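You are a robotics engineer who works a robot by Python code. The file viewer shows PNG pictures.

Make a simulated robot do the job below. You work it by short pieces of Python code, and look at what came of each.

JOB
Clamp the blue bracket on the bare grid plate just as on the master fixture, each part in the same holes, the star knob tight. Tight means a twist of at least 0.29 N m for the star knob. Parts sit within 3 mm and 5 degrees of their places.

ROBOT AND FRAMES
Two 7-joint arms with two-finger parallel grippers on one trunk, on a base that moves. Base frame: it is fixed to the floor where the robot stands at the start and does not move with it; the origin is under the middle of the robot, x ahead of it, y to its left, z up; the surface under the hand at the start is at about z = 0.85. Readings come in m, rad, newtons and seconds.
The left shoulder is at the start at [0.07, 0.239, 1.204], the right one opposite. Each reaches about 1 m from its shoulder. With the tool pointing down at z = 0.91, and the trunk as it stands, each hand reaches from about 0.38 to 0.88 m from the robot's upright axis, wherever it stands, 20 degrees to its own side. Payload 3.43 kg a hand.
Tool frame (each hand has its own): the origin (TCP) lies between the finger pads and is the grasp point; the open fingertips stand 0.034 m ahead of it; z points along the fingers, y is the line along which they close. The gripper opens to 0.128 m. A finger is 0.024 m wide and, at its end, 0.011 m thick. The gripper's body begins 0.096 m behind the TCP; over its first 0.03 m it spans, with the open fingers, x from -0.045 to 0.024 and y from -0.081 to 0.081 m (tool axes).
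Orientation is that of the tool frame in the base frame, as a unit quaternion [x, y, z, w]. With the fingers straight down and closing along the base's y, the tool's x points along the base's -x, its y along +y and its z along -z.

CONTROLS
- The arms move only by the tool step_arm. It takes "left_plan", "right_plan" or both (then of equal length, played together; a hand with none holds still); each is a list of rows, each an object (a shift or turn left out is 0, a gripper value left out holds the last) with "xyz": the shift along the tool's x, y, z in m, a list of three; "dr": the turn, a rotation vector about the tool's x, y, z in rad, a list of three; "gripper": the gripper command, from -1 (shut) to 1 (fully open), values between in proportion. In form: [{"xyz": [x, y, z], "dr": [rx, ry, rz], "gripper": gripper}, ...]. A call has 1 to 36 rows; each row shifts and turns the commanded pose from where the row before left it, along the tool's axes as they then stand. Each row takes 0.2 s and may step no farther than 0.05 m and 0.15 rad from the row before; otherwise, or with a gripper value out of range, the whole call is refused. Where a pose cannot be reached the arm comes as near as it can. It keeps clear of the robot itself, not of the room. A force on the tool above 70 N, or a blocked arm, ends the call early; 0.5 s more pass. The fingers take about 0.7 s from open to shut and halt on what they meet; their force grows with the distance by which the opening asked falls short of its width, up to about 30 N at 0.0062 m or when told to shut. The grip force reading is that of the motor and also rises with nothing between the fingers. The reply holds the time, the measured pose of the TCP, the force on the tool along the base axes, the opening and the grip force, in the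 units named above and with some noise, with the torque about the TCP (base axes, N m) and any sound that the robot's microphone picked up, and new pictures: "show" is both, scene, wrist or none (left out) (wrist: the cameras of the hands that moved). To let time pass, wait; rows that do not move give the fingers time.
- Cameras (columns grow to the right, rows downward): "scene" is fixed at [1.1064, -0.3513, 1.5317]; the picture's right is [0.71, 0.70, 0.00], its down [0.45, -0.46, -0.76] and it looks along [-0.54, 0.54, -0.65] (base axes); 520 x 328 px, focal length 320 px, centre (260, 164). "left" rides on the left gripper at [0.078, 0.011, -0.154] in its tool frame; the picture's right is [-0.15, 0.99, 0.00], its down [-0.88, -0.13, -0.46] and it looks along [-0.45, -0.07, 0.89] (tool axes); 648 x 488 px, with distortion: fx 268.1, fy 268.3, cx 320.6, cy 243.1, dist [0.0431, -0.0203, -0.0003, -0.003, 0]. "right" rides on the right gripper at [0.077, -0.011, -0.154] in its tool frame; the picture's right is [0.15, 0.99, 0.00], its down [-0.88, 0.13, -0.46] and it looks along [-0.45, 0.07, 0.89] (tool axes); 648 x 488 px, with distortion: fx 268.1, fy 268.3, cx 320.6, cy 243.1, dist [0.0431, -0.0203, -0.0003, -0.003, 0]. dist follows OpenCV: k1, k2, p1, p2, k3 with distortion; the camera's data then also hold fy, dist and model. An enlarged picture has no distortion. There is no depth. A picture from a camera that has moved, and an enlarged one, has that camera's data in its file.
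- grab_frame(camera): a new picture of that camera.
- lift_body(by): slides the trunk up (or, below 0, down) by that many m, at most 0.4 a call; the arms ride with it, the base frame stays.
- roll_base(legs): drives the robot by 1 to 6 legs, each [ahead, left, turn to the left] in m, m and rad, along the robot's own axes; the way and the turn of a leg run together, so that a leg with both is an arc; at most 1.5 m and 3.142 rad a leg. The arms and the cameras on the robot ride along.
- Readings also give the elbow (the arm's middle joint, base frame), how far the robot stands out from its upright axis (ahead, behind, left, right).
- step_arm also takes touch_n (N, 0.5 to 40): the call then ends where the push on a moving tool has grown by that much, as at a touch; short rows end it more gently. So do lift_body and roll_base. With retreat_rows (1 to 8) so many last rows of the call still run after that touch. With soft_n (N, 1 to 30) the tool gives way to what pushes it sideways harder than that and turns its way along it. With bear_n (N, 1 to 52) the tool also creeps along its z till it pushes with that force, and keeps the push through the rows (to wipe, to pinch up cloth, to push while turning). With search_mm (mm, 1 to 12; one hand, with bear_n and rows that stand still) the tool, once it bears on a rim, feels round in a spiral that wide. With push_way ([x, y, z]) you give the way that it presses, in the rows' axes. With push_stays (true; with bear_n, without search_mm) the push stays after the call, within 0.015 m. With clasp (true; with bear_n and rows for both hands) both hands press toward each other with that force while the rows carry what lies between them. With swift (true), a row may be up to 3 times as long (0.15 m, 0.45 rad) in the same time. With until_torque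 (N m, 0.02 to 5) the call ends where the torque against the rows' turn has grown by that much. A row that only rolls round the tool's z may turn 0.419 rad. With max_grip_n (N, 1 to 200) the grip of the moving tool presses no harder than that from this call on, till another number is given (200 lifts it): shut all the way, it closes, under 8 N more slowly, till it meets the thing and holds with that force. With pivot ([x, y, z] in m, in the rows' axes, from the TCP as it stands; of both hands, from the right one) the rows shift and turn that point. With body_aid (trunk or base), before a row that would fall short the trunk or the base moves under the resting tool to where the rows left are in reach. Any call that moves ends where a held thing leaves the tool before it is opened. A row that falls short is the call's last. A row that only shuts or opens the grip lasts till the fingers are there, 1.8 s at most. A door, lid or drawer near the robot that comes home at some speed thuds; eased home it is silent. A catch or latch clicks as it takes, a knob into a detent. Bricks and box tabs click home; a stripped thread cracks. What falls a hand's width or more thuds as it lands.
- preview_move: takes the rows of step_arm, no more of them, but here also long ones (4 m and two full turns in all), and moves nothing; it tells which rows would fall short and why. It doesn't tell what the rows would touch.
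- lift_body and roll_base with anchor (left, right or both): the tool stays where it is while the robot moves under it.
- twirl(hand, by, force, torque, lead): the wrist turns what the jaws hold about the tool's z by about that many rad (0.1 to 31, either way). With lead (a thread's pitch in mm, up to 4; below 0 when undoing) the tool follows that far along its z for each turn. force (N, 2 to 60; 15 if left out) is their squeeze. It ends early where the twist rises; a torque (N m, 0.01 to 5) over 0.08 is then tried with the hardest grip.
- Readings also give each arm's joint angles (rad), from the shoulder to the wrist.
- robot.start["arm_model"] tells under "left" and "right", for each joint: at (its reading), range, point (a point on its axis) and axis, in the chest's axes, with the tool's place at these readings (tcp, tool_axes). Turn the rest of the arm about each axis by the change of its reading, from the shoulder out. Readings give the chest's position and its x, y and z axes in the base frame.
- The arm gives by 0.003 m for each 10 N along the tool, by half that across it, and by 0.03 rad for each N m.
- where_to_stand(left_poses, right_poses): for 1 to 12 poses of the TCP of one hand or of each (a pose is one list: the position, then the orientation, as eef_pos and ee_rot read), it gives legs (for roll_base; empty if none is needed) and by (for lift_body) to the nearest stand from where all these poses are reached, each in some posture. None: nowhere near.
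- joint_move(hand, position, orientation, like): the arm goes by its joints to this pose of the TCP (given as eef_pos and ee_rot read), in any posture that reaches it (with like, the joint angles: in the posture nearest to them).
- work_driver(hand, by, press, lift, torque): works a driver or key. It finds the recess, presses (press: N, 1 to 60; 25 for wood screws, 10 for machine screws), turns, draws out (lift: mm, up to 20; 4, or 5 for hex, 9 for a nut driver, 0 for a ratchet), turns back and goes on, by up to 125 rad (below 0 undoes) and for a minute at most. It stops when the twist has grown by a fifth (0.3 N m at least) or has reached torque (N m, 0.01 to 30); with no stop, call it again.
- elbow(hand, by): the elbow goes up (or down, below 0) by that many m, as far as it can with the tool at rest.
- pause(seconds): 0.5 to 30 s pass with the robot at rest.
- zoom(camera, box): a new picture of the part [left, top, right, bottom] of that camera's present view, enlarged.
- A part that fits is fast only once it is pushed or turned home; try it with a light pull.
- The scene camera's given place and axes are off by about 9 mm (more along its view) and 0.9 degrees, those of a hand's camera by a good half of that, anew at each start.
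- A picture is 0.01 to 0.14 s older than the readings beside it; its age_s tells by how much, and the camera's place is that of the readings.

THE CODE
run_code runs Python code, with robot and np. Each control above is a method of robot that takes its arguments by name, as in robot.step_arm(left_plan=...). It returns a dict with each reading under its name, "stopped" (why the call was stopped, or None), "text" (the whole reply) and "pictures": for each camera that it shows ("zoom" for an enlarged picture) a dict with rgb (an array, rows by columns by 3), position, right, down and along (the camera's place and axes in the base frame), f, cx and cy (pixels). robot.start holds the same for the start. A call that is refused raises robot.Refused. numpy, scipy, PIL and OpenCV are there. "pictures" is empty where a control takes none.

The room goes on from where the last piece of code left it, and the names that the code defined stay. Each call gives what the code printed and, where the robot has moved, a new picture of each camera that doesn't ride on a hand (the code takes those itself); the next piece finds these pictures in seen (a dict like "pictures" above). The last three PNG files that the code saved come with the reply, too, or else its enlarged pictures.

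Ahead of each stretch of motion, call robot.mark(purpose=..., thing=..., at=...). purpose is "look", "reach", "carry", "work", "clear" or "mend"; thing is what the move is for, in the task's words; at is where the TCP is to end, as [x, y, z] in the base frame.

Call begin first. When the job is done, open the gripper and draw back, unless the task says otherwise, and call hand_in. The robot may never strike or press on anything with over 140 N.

Request:
begin()

```text
The code runs in /workdir/runs/start0.
clock: 0.0
left_eef_pos: [0.486, 0.3594, 1.1691]
left_ee_rot: [0.001, 1.0, 0.0, 0.0]
left_ft_force: [-0.7, -0.5, -0.4]
left_ft_torque: [0.01, -0.04, 0.01]
left_finger_gap: 0.1281
left_finger_force: 0.1
left_joint angles: [-0.384, 2.299, 0.525, 2.002, 2.196, -1.33, 0.686]
left_elbow: [0.2069, 0.5484, 1.4667]
right_eef_pos: [0.6888, -0.0944, 1.1717]
right_ee_rot: [0.001, 1.0, 0.0, 0.0]
right_ft_force: [0.0, -0.1, -0.3]
right_ft_torque: [0.02, 0.02, -0.02]
right_finger_gap: 0.1278
right_finger_force: 0.0
right_joint angles: [1.847, 0.318, -1.477, 1.237, -1.379, 1.82, -2.185]
right_elbow: [0.4687, -0.3425, 1.3197]
trunk travel left (down, up): [-0.684, 0.256]
robot x, y, heading: [-0.001, 0.0017, -0.002]
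stands out: [0.744, 0.299, 0.638, 0.418]
chest position: [0.0047, 0.0011, 1.204]
chest axes: [[1.0, 0.0, -0.004], [0.0, 1.0, -0.0011], [0.004, 0.0011, 1.0]]
at 0 s; pictures: scene
```

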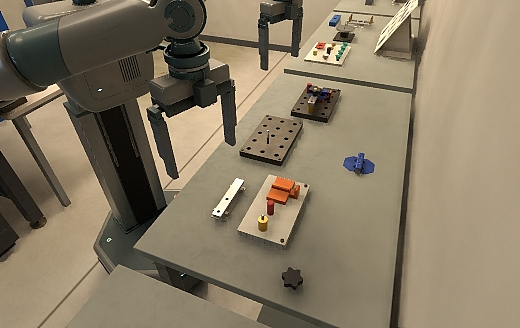

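```python
from PIL import Image
def save(p,name,scale=1):
    im=Image.fromarray(np.asarray(p['rgb']).astype(np.uint8))
    if scale!=1: im=im.resize((int(im.width*scale),int(im.height*scale)),Image.LANCZOS)
    im.save(name)
print(robot.start.keys())
z1=robot.zoom(camera='scene',box=[280,70,360,130])
print(z1['text'])
p=z1['pictures']['zoom']; print({k:(v if k!='rgb' else v.shape) for k,v in p.items()})
save(p,'a.png')
z2=robot.zoom(camera='scene',box=[230,105,315,170]); save(z2['pictures']['zoom'],'b.png')
z3=robot.zoom(camera='scene',box=[200,165,320,255]); save(z3['pictures']['zoom'],'c.png')
```

```text
dict_keys(['stopped', 'text', 'clock', 'left_eef_pos', 'left_ee_rot', 'left_ft_force', 'left_ft_torque', 'left_finger_gap', 'left_finger_force', 'left_joint angles', 'left_elbow', 'right_eef_pos', 'right_ee_rot', 'right_ft_force', 'right_ft_torque', 'right_finger_gap', 'right_finger_force', 'right_joint angles', 'right_elbow', 'trunk travel left (down, up)', 'robot x, y, heading', 'stands out', 'chest position', 'chest axes', 'pictures', 'arm_model'])
5.47 times; it has an f, cx and cy of its own
{'position': array([ 1.1064, -0.3513,  1.5317]), 'right': array([0.7104, 0.7038, 0.    ]), 'down': array([ 0.4541, -0.4584, -0.764 ]), 'along': array([-0.5377,  0.5428, -0.6452]), 'f': 1746.4, 'cx': -68.0, 'cy': 513.9, 'age_s': 0.046, 'rgb': (328, 520, 3)}
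at 0 s; pictures: a.png, b.png, c.png
```

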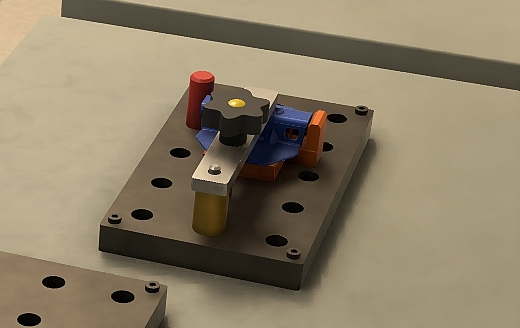

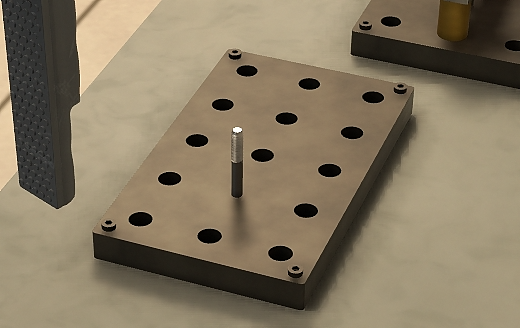

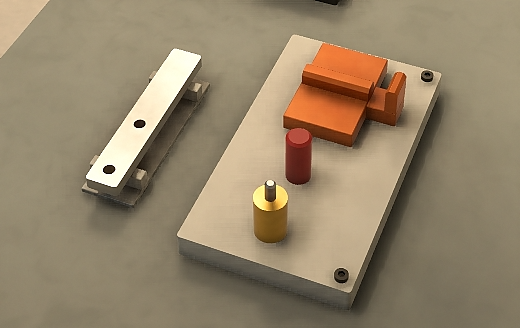

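```python
l=robot.grab_frame(camera='left'); r=robot.grab_frame(camera='right')
L0=l['pictures']['left']; R0=r['pictures']['right']
print({k:(v if k!='rgb' else v.shape) for k,v in L0.items()})
print({k:(v if k!='rgb' else v.shape) for k,v in R0.items()})
save(L0,'a.png',1.5); save(R0,'b.png',1.5)
z=robot.zoom(camera='scene',box=[330,140,390,185]); save(z['pictures']['zoom'],'c.png',1.5)
```

```text
{'position': array([0.4072, 0.3725, 1.3236]), 'right': array([1.485e-01, 9.889e-01, 4.000e-04]), 'down': array([ 0.8801, -0.1324,  0.456 ]), 'along': array([ 0.451 , -0.0674, -0.8899]), 'f': 268.1, 'cx': 320.6, 'cy': 243.1, 'fy': 268.3, 'dist': array([ 0.0431, -0.0203, -0.0003, -0.003 ,  0.    ]), 'model': 'radial', 'age_s': 0.035, 'rgb': (488, 648, 3)}
{'position': array([ 0.6123, -0.1061,  1.3249]), 'right': array([-1.453e-01,  9.894e-01,  1.000e-04]), 'down': array([0.8811, 0.1294, 0.455 ]), 'along': array([ 0.4501,  0.0662, -0.8905]), 'f': 268.1, 'cx': 320.6, 'cy': 243.1, 'fy': 268.3, 'dist': array([ 0.0431, -0.0203, -0.0003, -0.003 ,  0.    ]), 'model': 'radial', 'age_s': 0.033, 'rgb': (488, 648, 3)}
at 0 s; pictures: a.png, b.png, c.png
```

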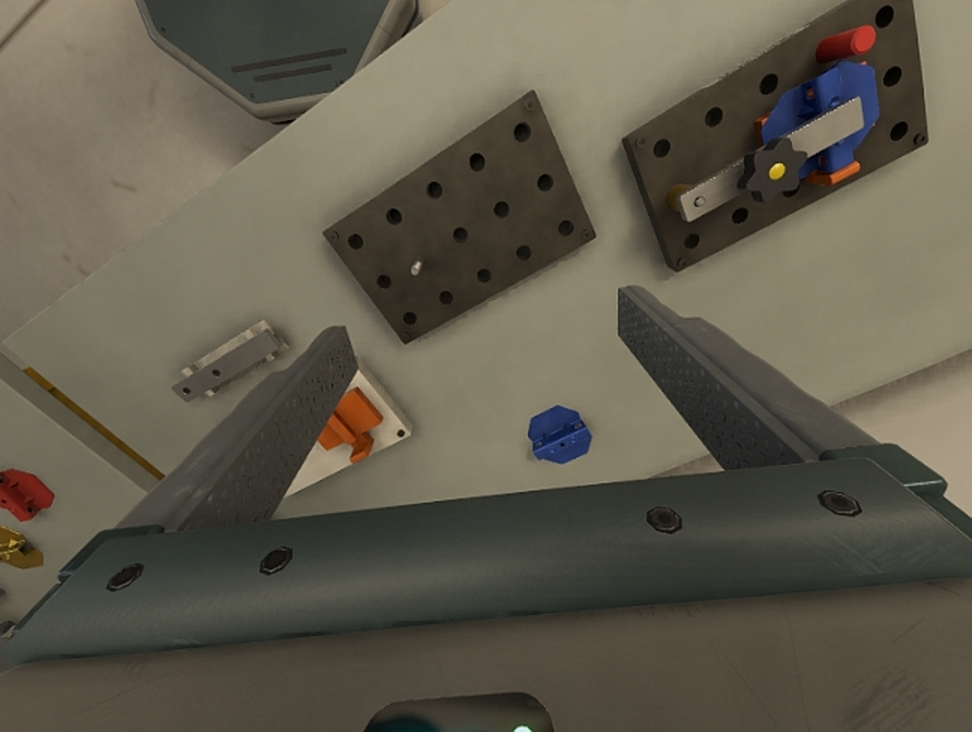

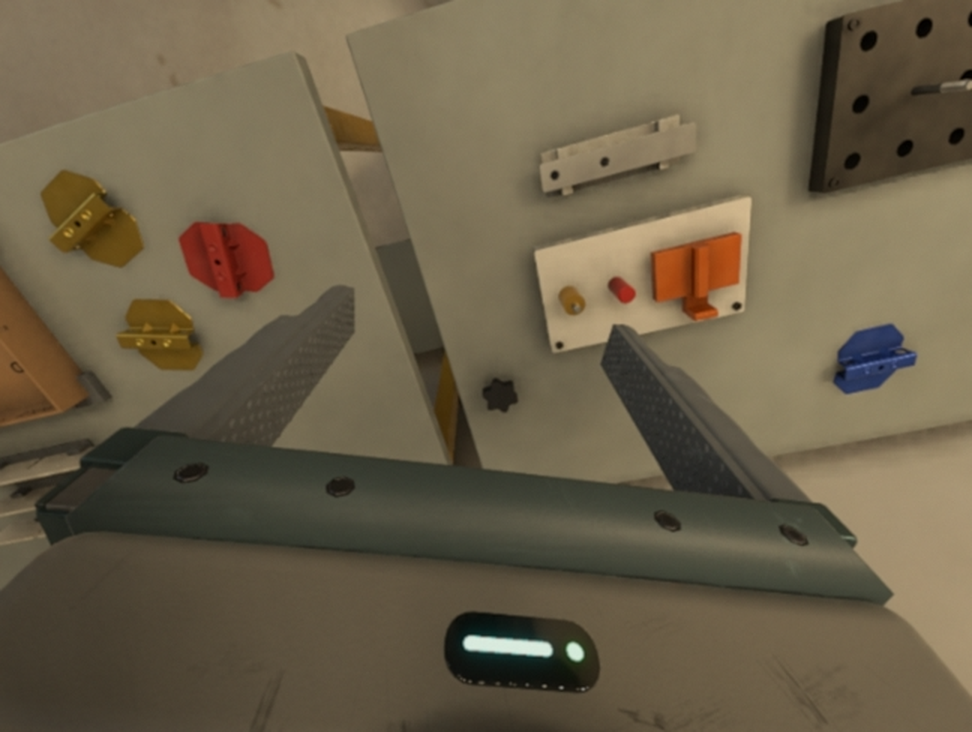

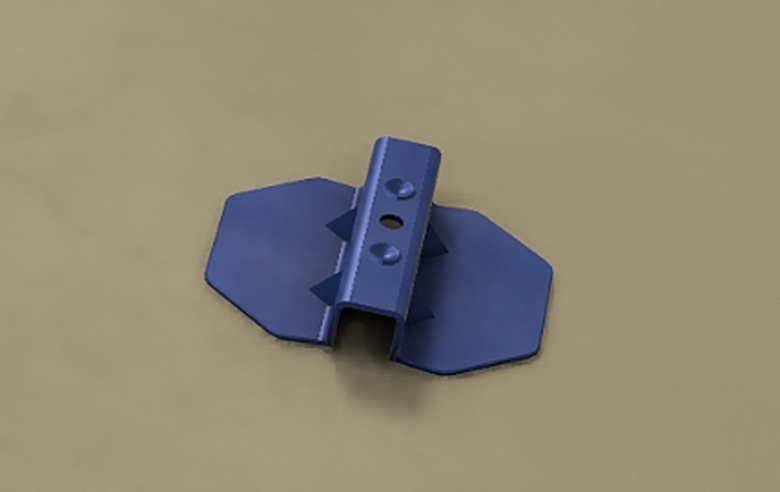

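```python
def zoom(cam,box,name=None,scale=1.5):
    z=robot.zoom(camera=cam,box=[float(b) for b in box]); p=z['pictures']['zoom']
    if name: save(p,name,scale)
    return p
LM=zoom('left',[410,0,630,190],'a.png')
LM2=zoom('left',[480,10,600,130],'b.png')
SM=zoom('scene',[290,78,345,116],'c.png',2)
```

```text
at 0 s; pictures: a.png, b.png, c.png
```

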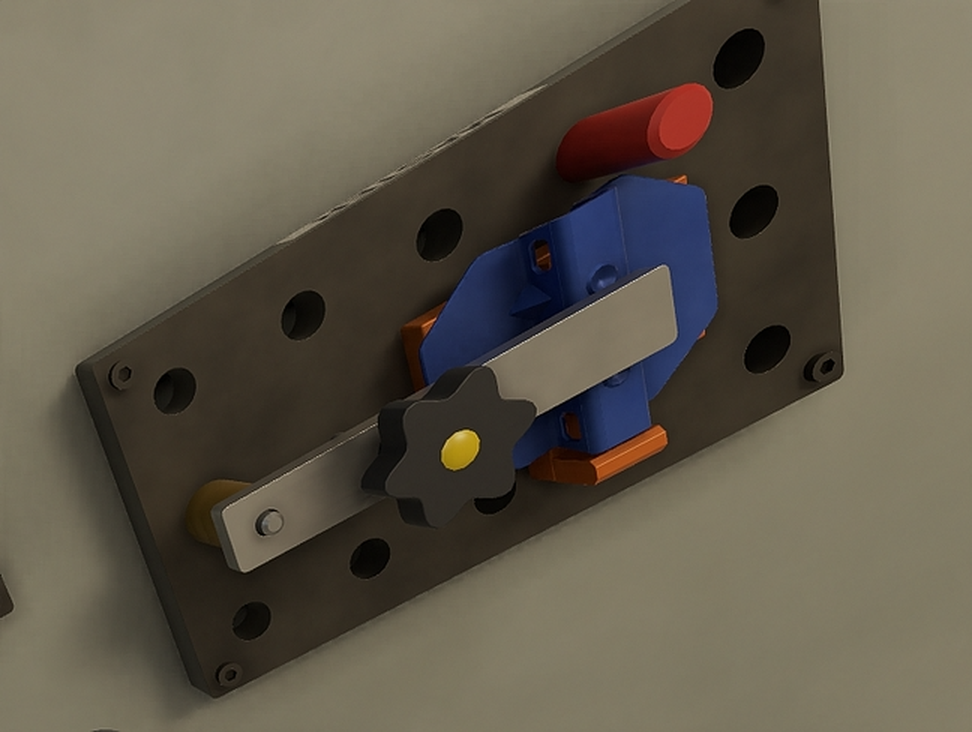

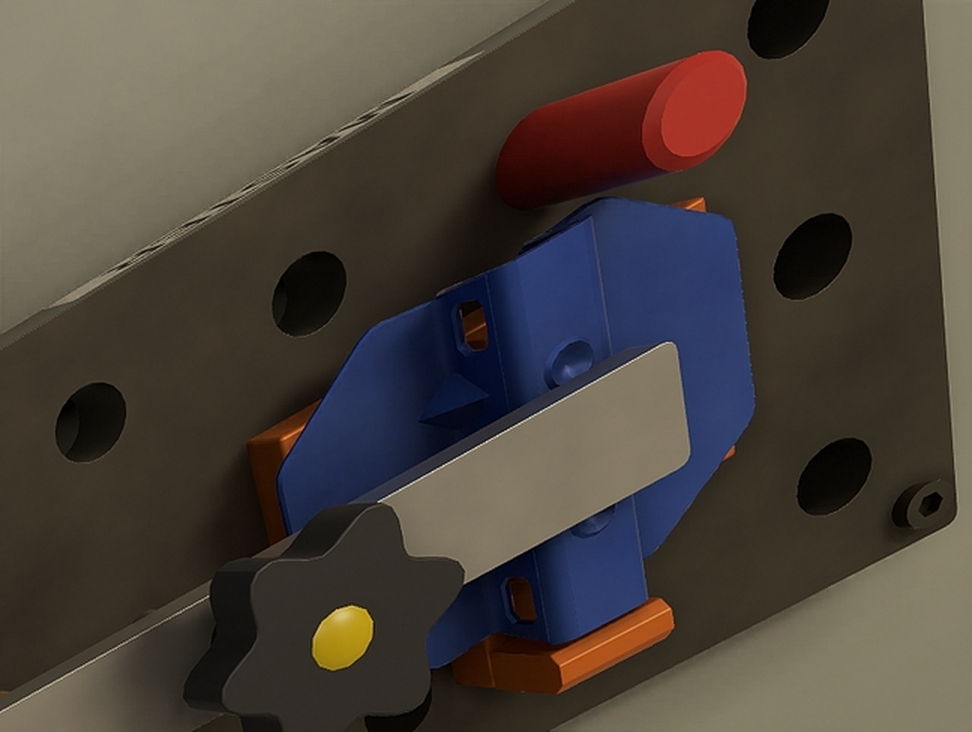

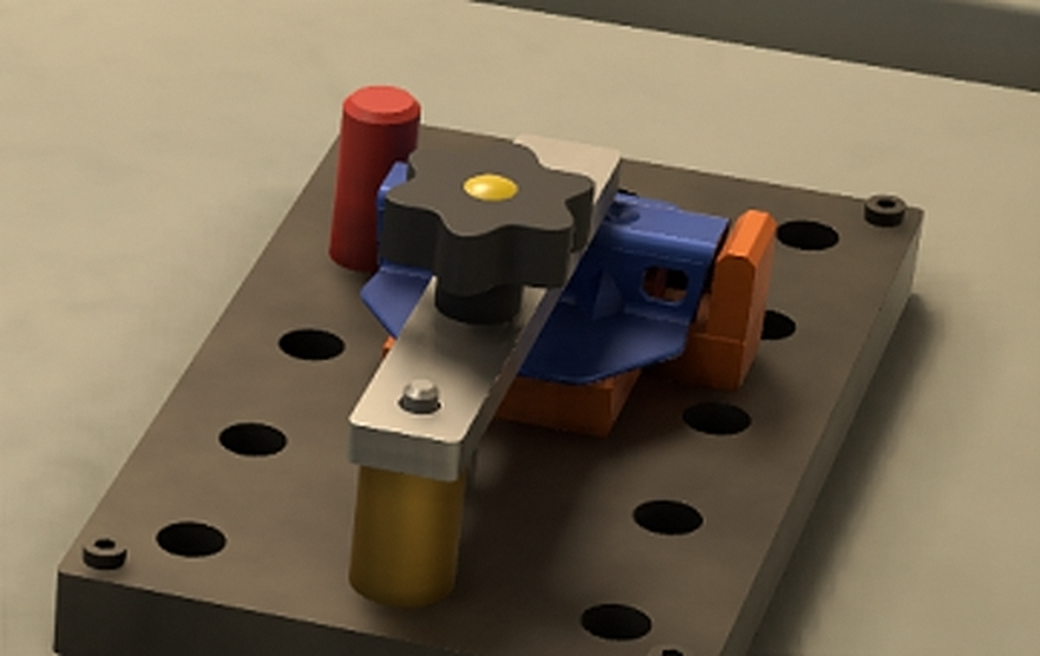

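```python
RT=zoom('right',[350,115,510,245],'a.png')
RS=zoom('right',[350,60,475,140],'b.png')
RB=zoom('right',[535,200,635,280],'c.png')
```

```text
at 0 s; pictures: a.png, b.png, c.png
```

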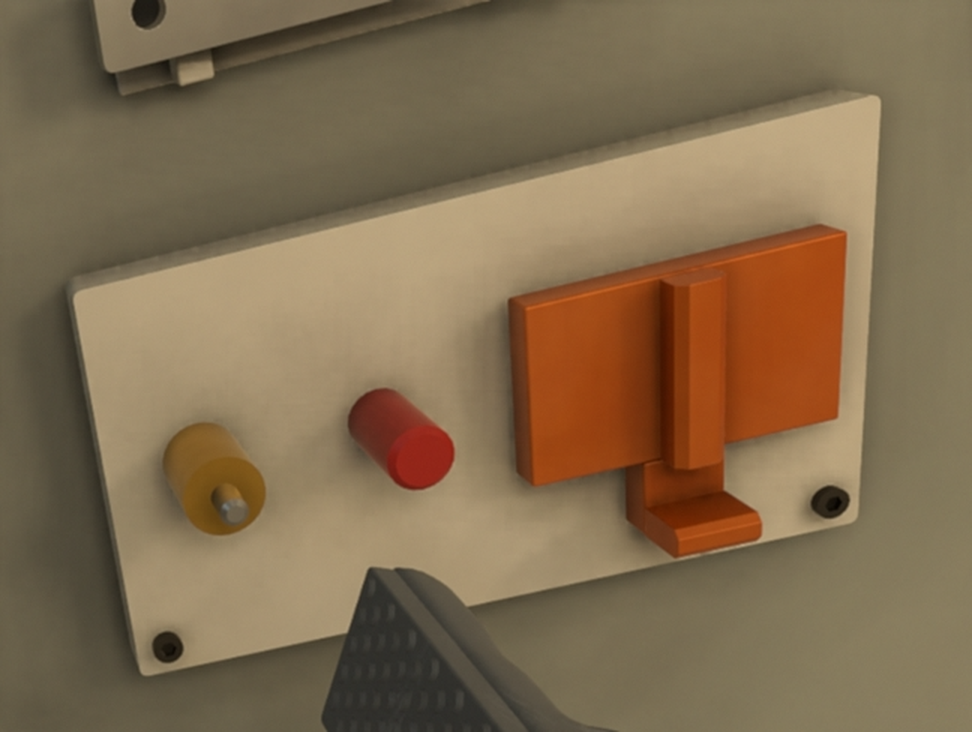

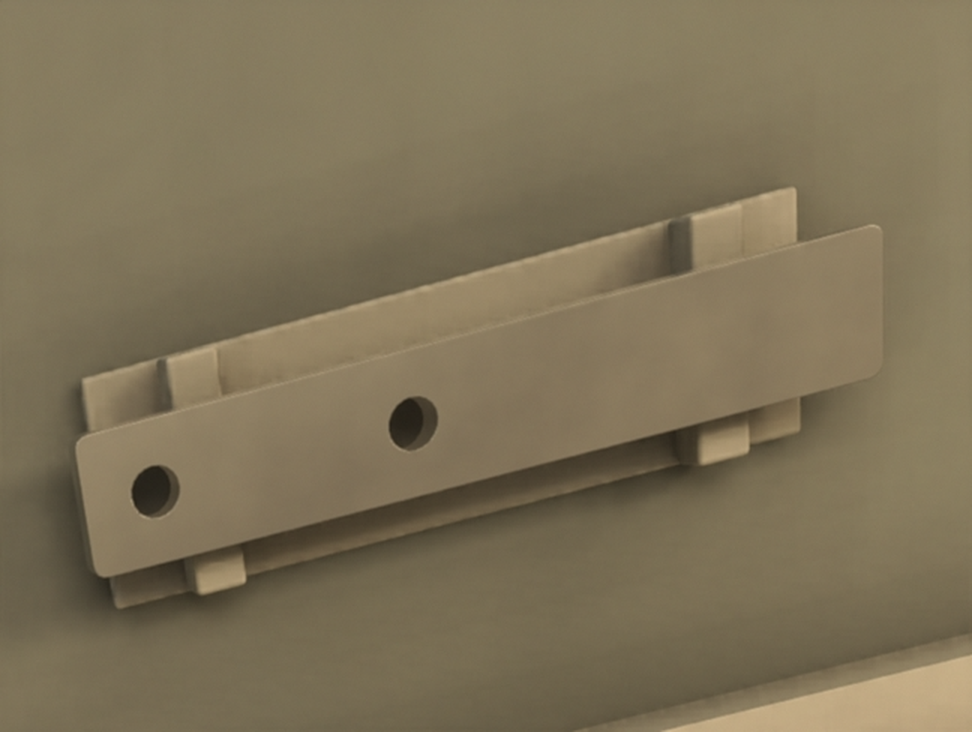

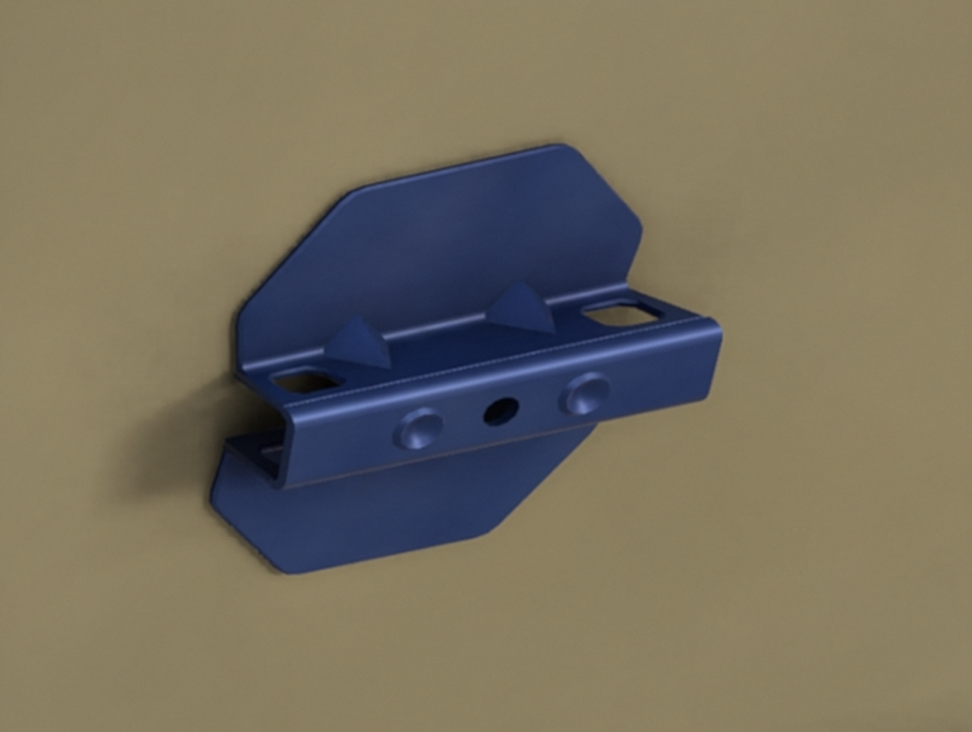

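```python
LP=zoom('left',[205,50,410,235],'a.png')
LB=zoom('left',[335,260,415,320],'b.png')
SK=zoom('scene',[270,260,315,295],'c.png',2)
```

```text
at 0 s; pictures: a.png, b.png, c.png
```

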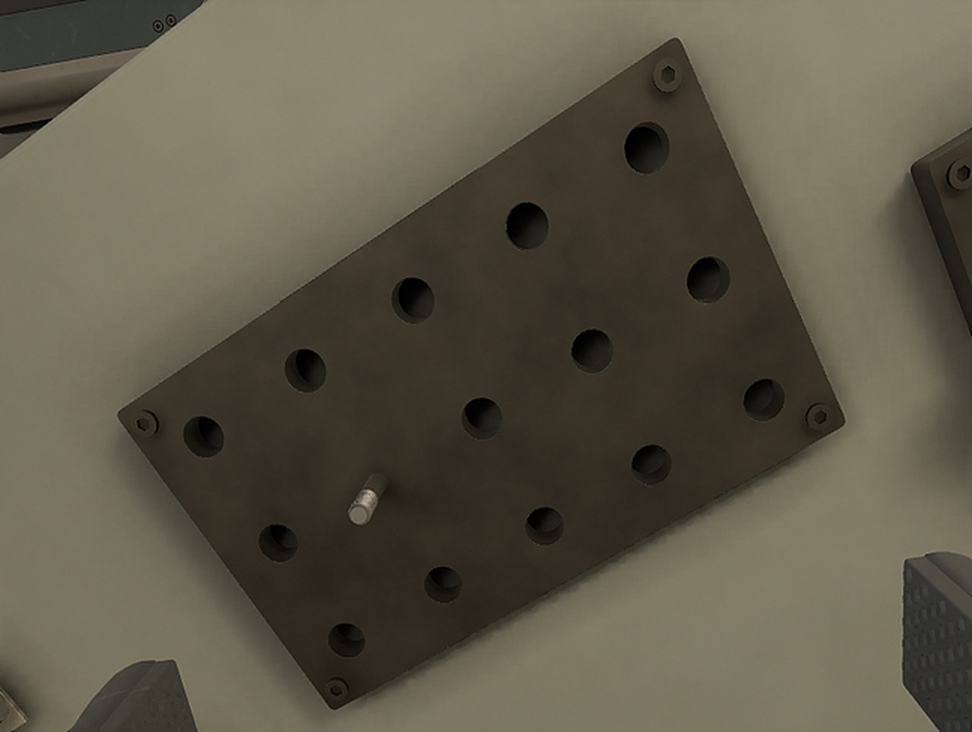

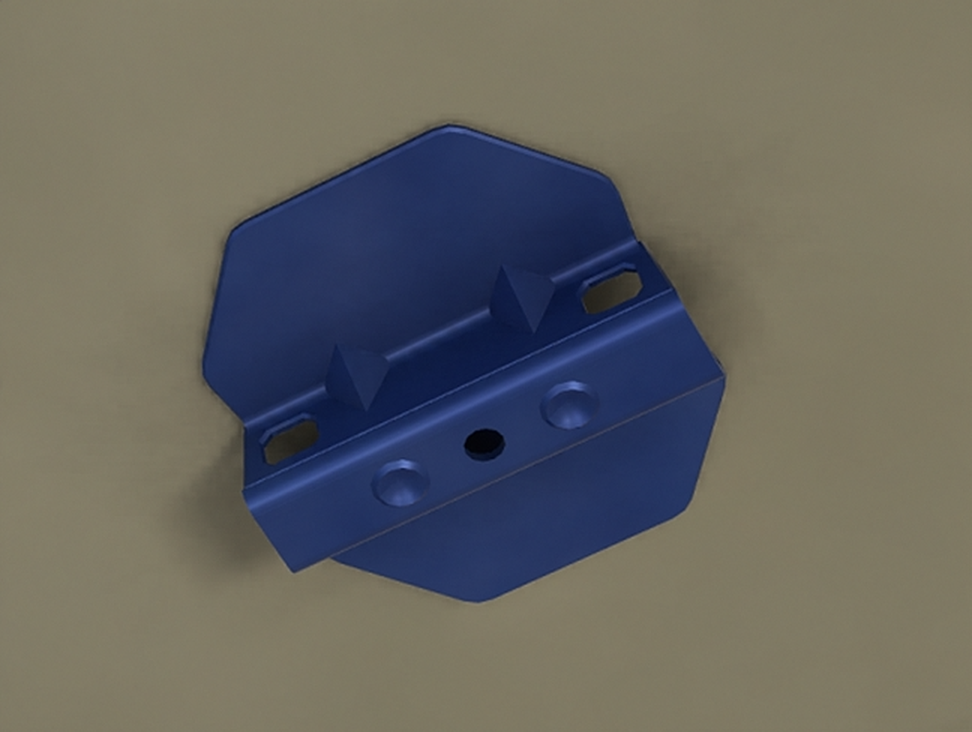

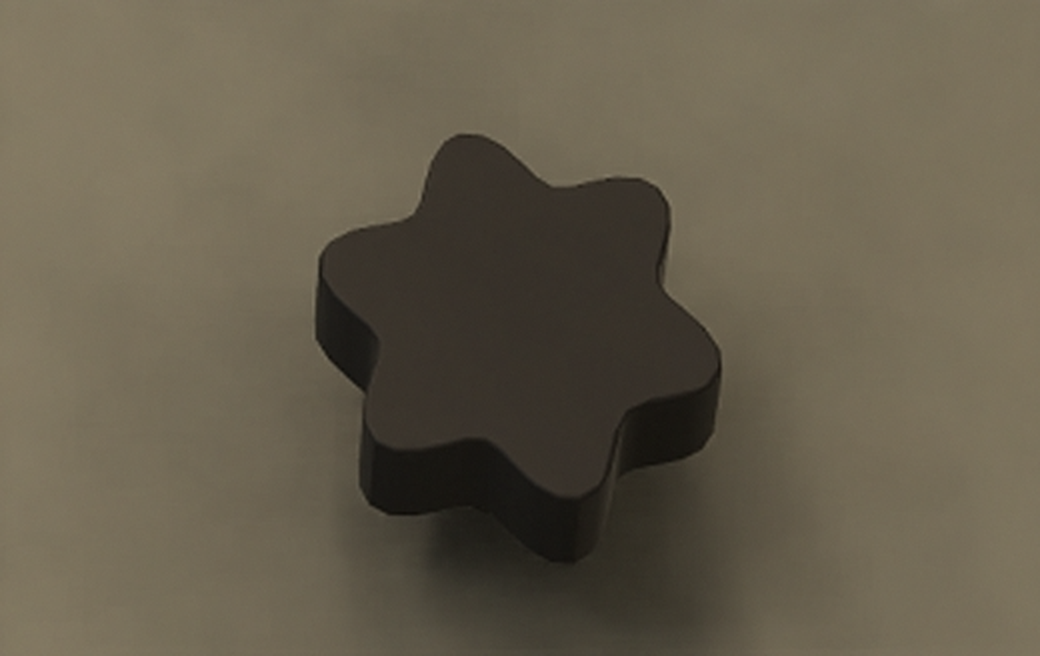

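```python
SN=zoom('scene',[255,170,310,210],'a.png',2)
SP=zoom('scene',[240,195,300,240],'b.png',2)
SS=zoom('scene',[195,172,265,226],'c.png',2)
```

```text
at 0 s; pictures: a.png, b.png, c.png
```

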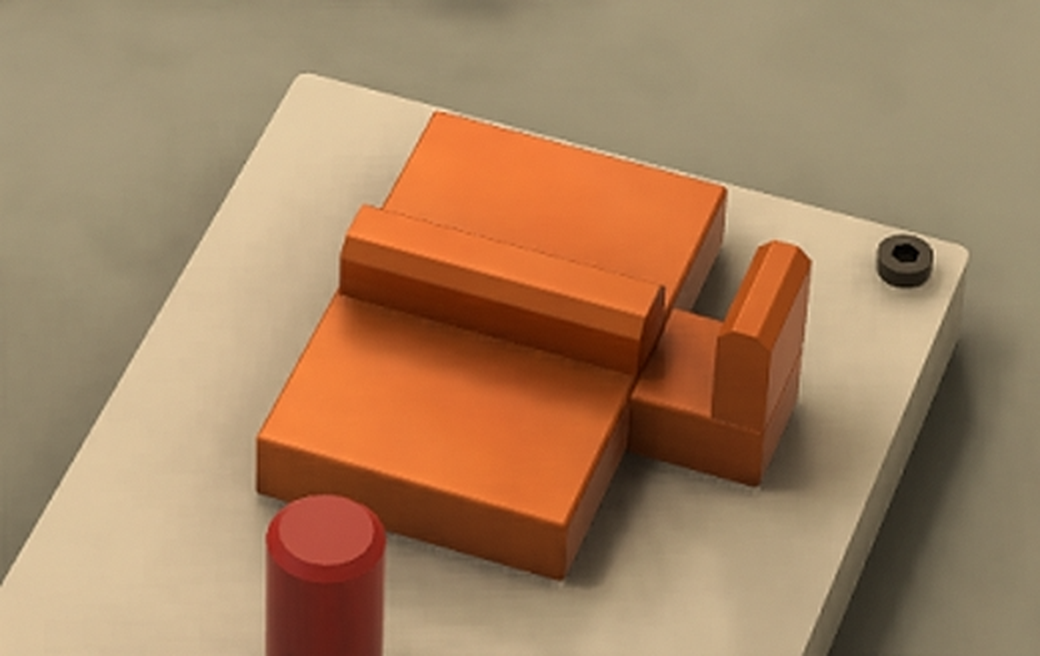

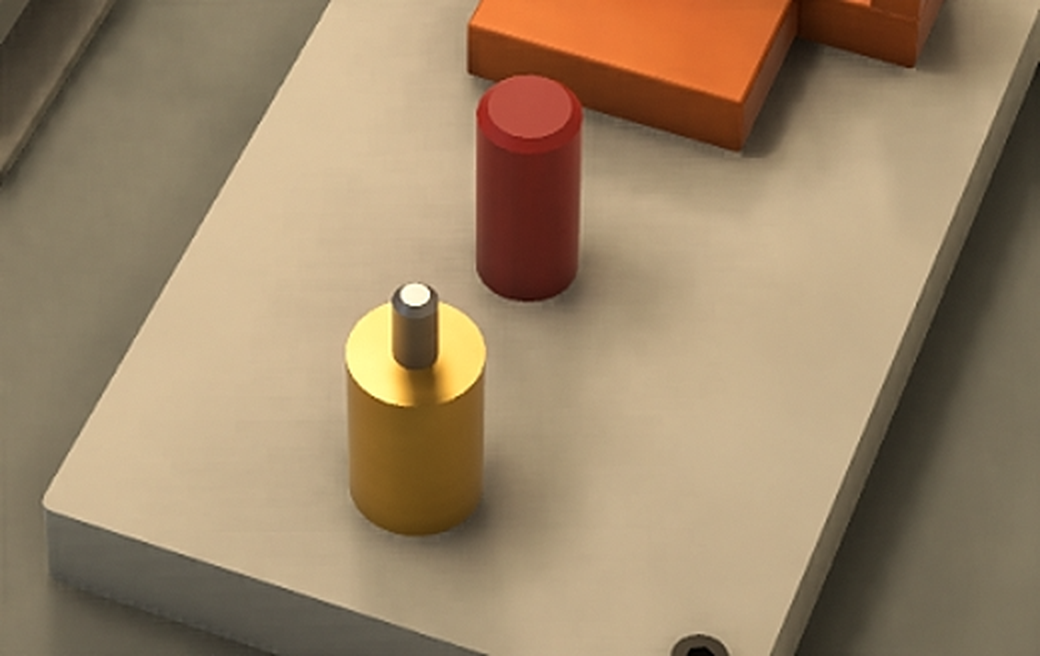

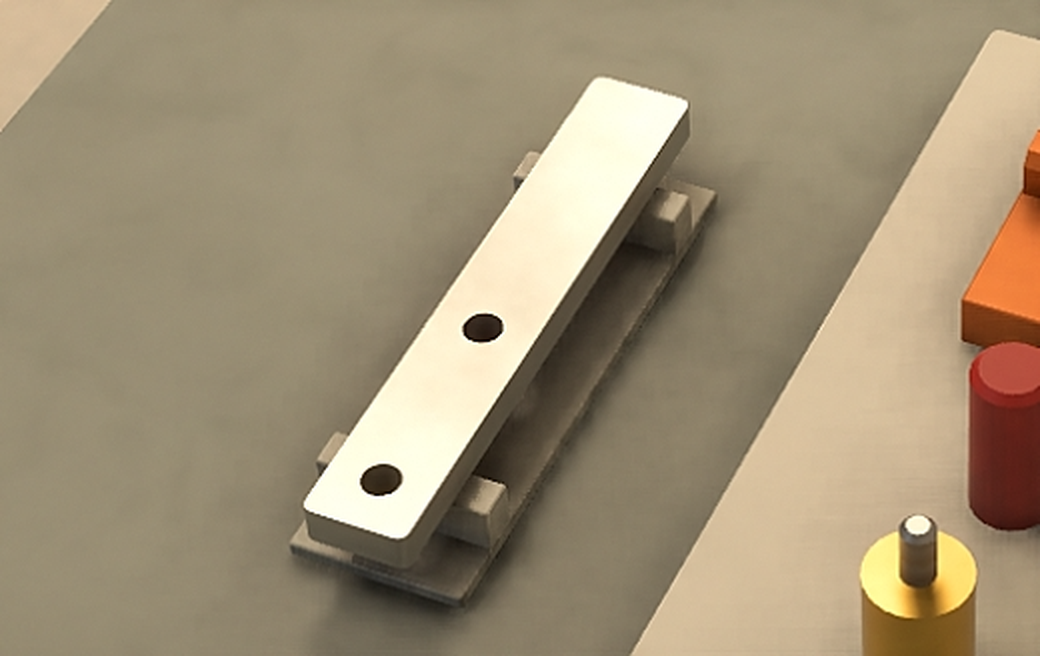

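```python
import cv2
from scipy.spatial.transform import Rotation as Rot
from scipy.optimize import least_squares
np.set_printoptions(precision=4,suppress=True,linewidth=160)
def un(U,s): return (np.array(U,float)+0.5)/s-0.5
def camray(p,uv):
    if p.get('dist') is not None:
        K=np.array([[p['f'],0,p['cx']],[0,p['fy'],p['cy']],[0,0,1]])
        xy=cv2.undistortPoints(np.array([[uv]],float),K,np.array(p['dist']))[0,0]
    else: xy=np.array([(uv[0]-p['cx'])/p['f'],(uv[1]-p['cy'])/p['f']])
    return np.array([xy[0],xy[1],1.0])
def Rc(p): return np.stack([p['right'],p['down'],p['along']],1)
def ray(p,uv):
    d=Rc(p)@camray(p,uv); return np.array(p['position']),d/np.linalg.norm(d)
def onz(p,uv,z):
    o,d=ray(p,uv); return o+d*(z-o[2])/d[2]
def tri(obs):
    A=np.zeros((3,3));b=np.zeros(3)
    rs=[ray(p,uv) for p,uv in obs]
    for o,d in rs:
        M=np.eye(3)-np.outer(d,d);A+=M;b+=M@o
    X=np.linalg.solve(A,b)
    return X,[round(1000*np.linalg.norm(np.cross(X-o,d)),1) for o,d in rs]
def proj(p,X):
    c=(np.array(X)-p['position'])@Rc(p)
    return np.stack([p['cx']+p['f']*c[...,0]/c[...,2],p['cy']+p['f']*c[...,1]/c[...,2]],-1)
SPl=z2['pictures']['zoom']
print({k:(v if k!='rgb' else v.shape) for k,v in LP.items()})
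lh={'A0':(204,436),'A1':(306,370),'A2':(413,300),'A3':(527,225),'A4':(647,147),'B0':(278,542),'B2':(482,418),'B3':(592,351),'B4':(708,279),'C0':(346,640),'C1':(443,584),'C2':(545,526),'C3':(652,464),'C4':(764,399),'stud':(358,514)}
sh={'A0':(140,218),'A1':(169.5,178),'A2':(197,140),'A3':(222.5,104),'A4':(247,70.5),'B0':(209.5,235.5),'B2':(262,155),'B3':(286.5,118),'B4':(309,84),'C0':(281,253),'C1':(306,210),'C2':(329.5,170),'C3':(352,132.5),'C4':(373,97),'stud':(237,130)}
for k in lh: print(k,*tri([(LP,un(lh[k],1.5)),(SPl,sh[k])]))
RP=zoom('right',[525,0,648,135],'a.png')
SPl2=zoom('scene',[235,110,310,168],'b.png',2)
LT=zoom('left',[100,195,290,340],'c.png')
```

```text
{'position': array([0.4072, 0.3725, 1.3236]), 'right': array([0.1485, 0.9889, 0.0004]), 'down': array([ 0.8801, -0.1324,  0.456 ]), 'along': array([ 0.451 , -0.0674, -0.8899]), 'f': 719.7, 'cx': 357.6, 'cy': 509.0, 'age_s': 0.035, 'rgb': (488, 648, 3)}
A0 [0.4704 0.2307 0.8752] [np.float64(4.1), np.float64(4.1)]
A1 [0.4517 0.2772 0.8746] [np.float64(3.8), np.float64(3.8)]
A2 [0.4329 0.3237 0.8743] [np.float64(3.5), np.float64(3.5)]
A3 [0.4136 0.3705 0.8739] [np.float64(3.1), np.float64(3.1)]
A4 [0.3948 0.4172 0.8735] [np.float64(2.7), np.float64(2.7)]
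B0 [0.5172 0.2492 0.8753] [np.float64(4.3), np.float64(4.3)]
B2 [0.4795 0.3422 0.8747] [np.float64(3.2), np.float64(3.2)]
B3 [0.4608 0.3889 0.8747] [np.float64(2.9), np.float64(2.9)]
B4 [0.4416 0.4356 0.8739] [np.float64(2.6), np.float64(2.6)]
C0 [0.5643 0.2677 0.876 ] [np.float64(4.3), np.float64(4.3)]
C1 [0.5452 0.3143 0.8757] [np.float64(3.8), np.float64(3.8)]
C2 [0.5264 0.3609 0.8755] [np.float64(3.2), np.float64(3.2)]
C3 [0.5074 0.4076 0.875 ] [np.float64(2.8), np.float64(2.8)]
C4 [0.4885 0.4542 0.8749] [np.float64(2.5), np.float64(2.5)]
stud [0.4984 0.2952 0.9278] [np.float64(3.5), np.float64(3.5)]
at 0 s; pictures: a.png, b.png, c.png
```

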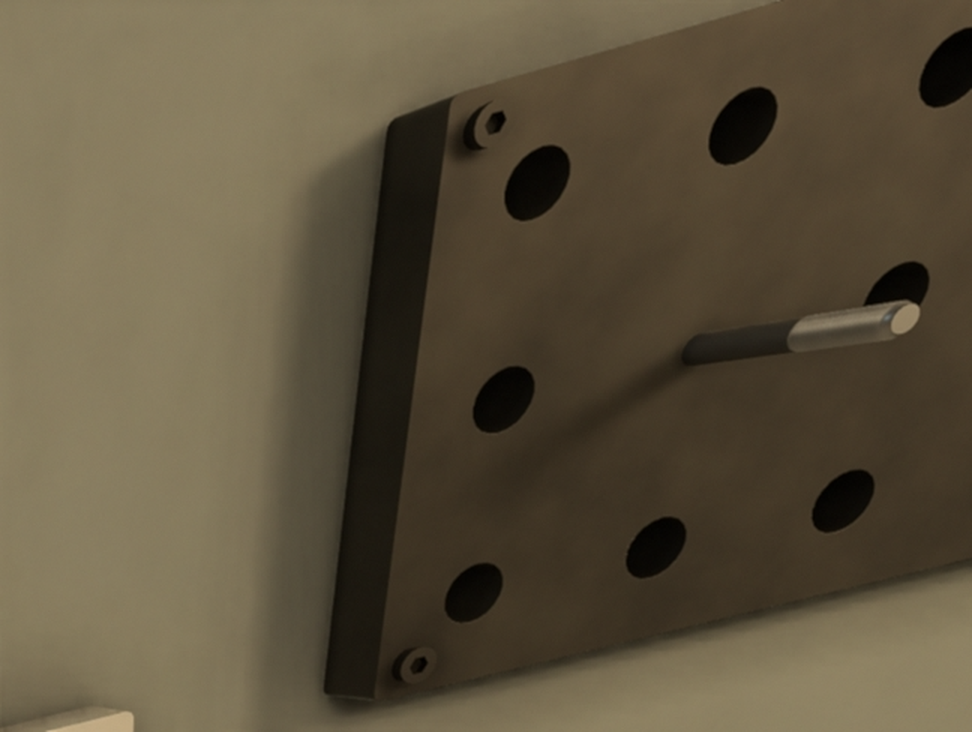

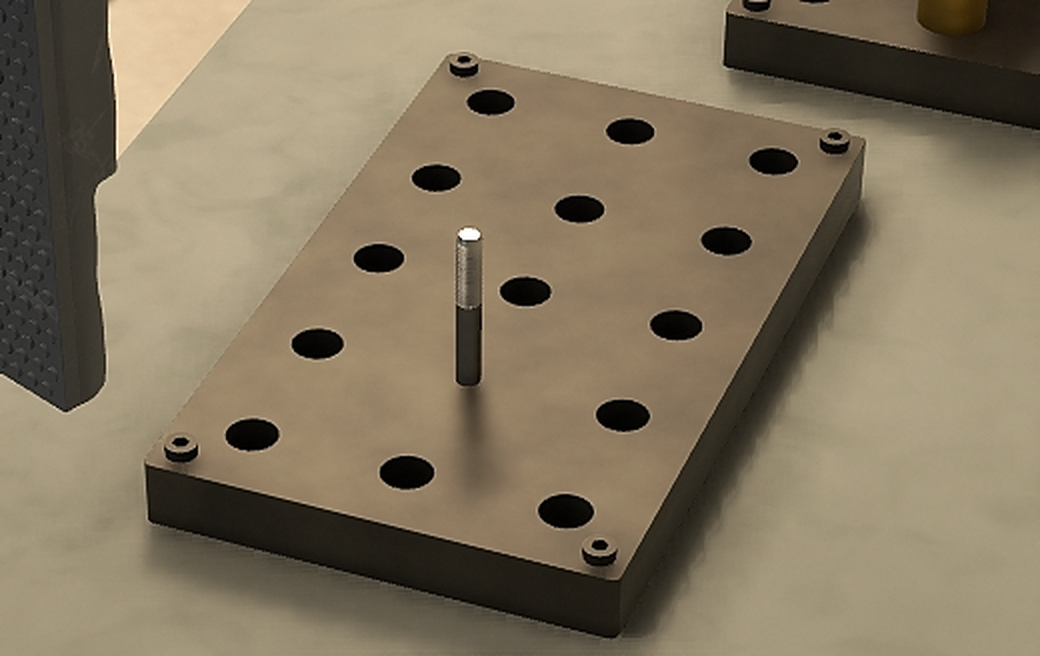

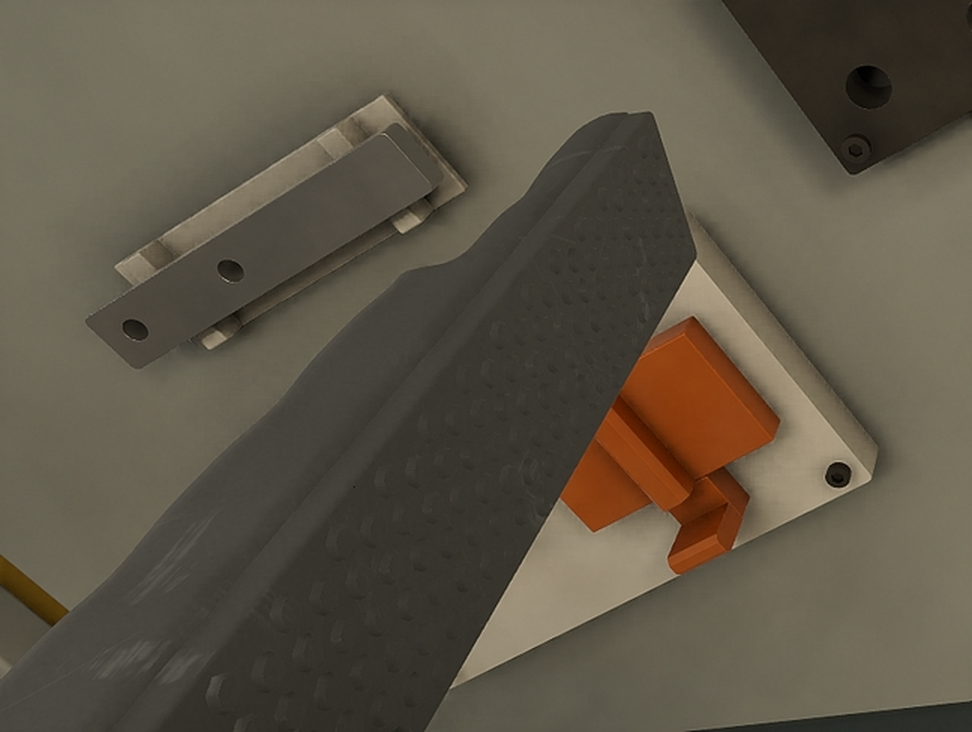

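```python
SB=z['pictures']['zoom'] if False else zoom('scene',[330,140,390,185])
OBS=[]
def add(cam,p,s,d,view=None):
    for k,uv in d.items(): OBS.append((cam,p,un(uv,s),k,view or cam+'0'))
add('left',LP,1.5,lh)
add('scene',SPl2,2,dict(A0=(252,434),A1=(317,343),A2=(379,257.5),A3=(436,177.5),A4=(491,101.5),B0=(407,472),B2=(525.5,291),B3=(580,208.5),B4=(630,131),C0=(565.5,510.5),C1=(623,415),C2=(676,325),C3=(726.5,240.5),C4=(773.5,161),stud=(469,233)))
add('right',RP,1.5,dict(A0=(537.5,182.5),A1=(743,125.5),B0=(503.5,399),C0=(474,592),C1=(656.5,547),C2=(843,501),stud=(905,318)))
add('left',LM,1.5,dict(mA0=(175,390),mA1=(303,315),mA2=(439.5,234.5),mA4=(739,58),mB4=(754,211),mC0=(251.5,620),mC1=(370,558),mC4=(767,349),mred=(685,117),myel=(269,522),mknob=(461,450)))
add('scene',SM,2,dict(mA0=(191,539),mA1=(252.5,438.5),mA2=(311.5,344),mC0=(616,621.5),mC1=(668,517),mC2=(717,418.5),mC4=(807.5,235),mred=(382,100),myel=(421,387),mknob=(491,187)))
add('right',RS,1.5,dict(sh=(155.5,491),ss=(413,423)))
add('scene',SS,2,dict(sh=(381,479.5),ss=(483,327.5)))
add('left',LT,1.5,dict(sh=(135,329),ss=(231,271),s1=(839,477),n2=(773,440),n3=(594,531),n1=(686,332)))
add('right',RT,1.5,dict(s1=(835,503),n1=(846,233),n2=(838,418),n3=(533,485),n4=(525,306),red=(420,457),yel=(233,511)))
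add('scene',SN,2,dict(s1=(905,253),n1=(436,112),n2=(727,187),n3=(566,525),n4=(257,437)))
add('scene',SP,2,dict(red=(529,106),yel=(415,294)))
add('right',RB,1.5,dict(br=(501,411),bd1=(418,428),bd2=(584,394)))
add('left',LB,1.5,dict(br=(484,444),bd1=(401,482),bd2=(570,405)))
add('scene',SB,1.5,dict(br=(391,220),bd1=(385,253),bd2=(400,188)))
CAMS=['scene','left','right']
def grid(k,pl):
    r={'A':-1,'B':0,'C':1}[k[0]];c=int(k[1])-2
    return plate_pt(pl,c*0.05,r*0.05)
def plate_pt(pl,u,v,h=0):
    a=pl[3]; eu=np.array([np.cos(a),np.sin(a),0]); ev=np.array([np.sin(a),-np.cos(a),0])
    return np.array(pl[:3])+eu*u+ev*v+np.array([0,0,h])
import re
isg=lambda k: re.fullmatch('[ABC][0-4]',k); ism=lambda k: re.fullmatch('m[ABC][0-4]',k)
CAL={c:np.zeros(6) for c in CAMS}; VOFF={}
def fix(p,cam,d=None):
    d=CAL[cam] if d is None else d
    R=Rc(p); U,_,Vt=np.linalg.svd(R); R=U@Vt
    q=dict(p); q['position']=np.array(p['position'])+R@d[:3]; R2=R@Rot.from_rotvec(d[3:]).as_matrix()
    q['right'],q['down'],q['along']=R2.T
    return q
EXTRA=[]
def bundle(verbose=True):
    global PL,ML,PTS,VOFF
    names=sorted({o[3] for o in OBS if not isg(o[3]) and not ism(o[3])})
    names=[n for n in names if len({o[4] for o in OBS if o[3]==n})>1]
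    views=sorted({o[4] for o in OBS if o[0]!='scene'})
    x0=list(np.concatenate([CAL[c] for c in CAMS]))+[0.4795,0.3422,0.874,1.95, 0.45,0.62,1.9]
    for n in names: x0+=list(tri([(fix(o[1],o[0]),o[2]) for o in OBS if o[3]==n])[0])
    nv=len(x0); x0+=[0]*(6*len(views))
    use=[o for o in OBS if isg(o[3]) or ism(o[3]) or o[3] in names]
    rays=[camray(o[1],o[2]) for o in use]; rays=[r/np.linalg.norm(r) for r in rays]
    def res(x,info=False):
        cal={c:x[6*i:6*i+6] for i,c in enumerate(CAMS)}
        pl=x[18:22]; ml=np.array([x[22],x[23],x[20],x[24]])
        pts={n:x[25+3*i:28+3*i] for i,n in enumerate(names)}
        vo={v:x[nv+6*i:nv+6*i+6] for i,v in enumerate(views)}
        out=[];cache={};inf=[]
        for o,r in zip(use,rays):
            if id(o[1]) not in cache:
                q=fix(o[1],o[0],cal[o[0]]+vo.get(o[4],0)); cache[id(o[1])]=(q['position'],Rc(q))
            c0,R=cache[id(o[1])];k=o[3]
            X=grid(k,pl) if isg(k) else grid(k[1:],ml) if ism(k) else pts[k]
            c=(X-c0)@R; dd=np.linalg.norm(c); e=c/dd-r
            out+=list(e*dd/0.0003); inf.append((o[4],k,round(float(np.linalg.norm(e)*dd*1000),2)))
        for c in CAMS:
            s=1 if c=='scene' else 0.55
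            out+=list(cal[c][:3]/(0.006*s))+list(cal[c][3:]/(0.01*s))
        for v in views: out+=list(vo[v][:3]/0.0003)+list(vo[v][3:]/0.001)
        for f in EXTRA: out+=list(np.atleast_1d(f(cal,pl,pts)))
        if info: return cal,pl,ml,pts,vo,inf
        return np.array(out)
    s=least_squares(res,np.array(x0),loss='soft_l1',f_scale=2,x_scale=0.001)
    cal,PL,ML,PTS,VOFF,inf=res(s.x,True); CAL.update(cal)
    if verbose:
        print('cost',s.cost,'n',len(s.fun)); print('PL',PL,'ML',ML)
        cov=np.linalg.pinv(s.jac.T@s.jac); sd=np.sqrt(np.diag(cov)); print('sd PL',sd[18:22])
        for i,c in enumerate(CAMS): print(c,CAL[c],'sd',sd[6*i:6*i+6])
        print(sorted(inf,key=lambda t:-t[2])[:8])
bundle()
for k,v in PTS.items(): print(k,v)
```

```text
cost 20.969121132687523 n 303
PL [0.4786 0.3404 0.8745 1.9557] ML [0.4364 0.6577 0.8745 1.955 ]
sd PL [0.0027 0.0024 0.003  0.0035]
scene [-0.0055  0.0048  0.0007  0.0039 -0.0007  0.011 ] sd [0.0034 0.0031 0.0025 0.001  0.0028 0.0024]
left [-0.0004  0.0004  0.005   0.0014  0.004  -0.0058] sd [0.0024 0.0024 0.0032 0.002  0.0021 0.0032]
right [ 0.0027  0.0011 -0.0062 -0.0036  0.0011  0.0003] sd [0.0024 0.0023 0.0032 0.0022 0.0025 0.0032]
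[('scene0', 'myel', 0.69), ('left0', 'myel', 0.61), ('scene0', 'n1', 0.43), ('scene0', 's1', 0.37), ('right0', 'n1', 0.33), ('right0', 'red', 0.31), ('scene0', 'red', 0.31), ('left0', 'C0', 0.29)]
bd1 [0.7802 0.4194 0.8734]
bd2 [0.7676 0.4487 0.8737]
br [0.7737 0.4338 0.8738]
mknob [0.4555 0.6113 0.9491]
mred [0.3708 0.6858 0.9158]
myel [0.4739 0.5638 0.9239]
n1 [0.6435 0.1808 0.8852]
n2 [0.6946 0.201  0.8862]
n3 [0.7279 0.1186 0.8858]
n4 [0.6765 0.0978 0.8857]
red [0.7173 0.0703 0.914 ]
s1 [0.7223 0.2186 0.8762]
sh [ 0.6167 -0.0263  0.8784]
ss [0.5981 0.02   0.8785]
stud [0.4974 0.2939 0.9276]
yel [0.738  0.0194 0.9221]
at 0 s; pictures: 023_zoom.png
```

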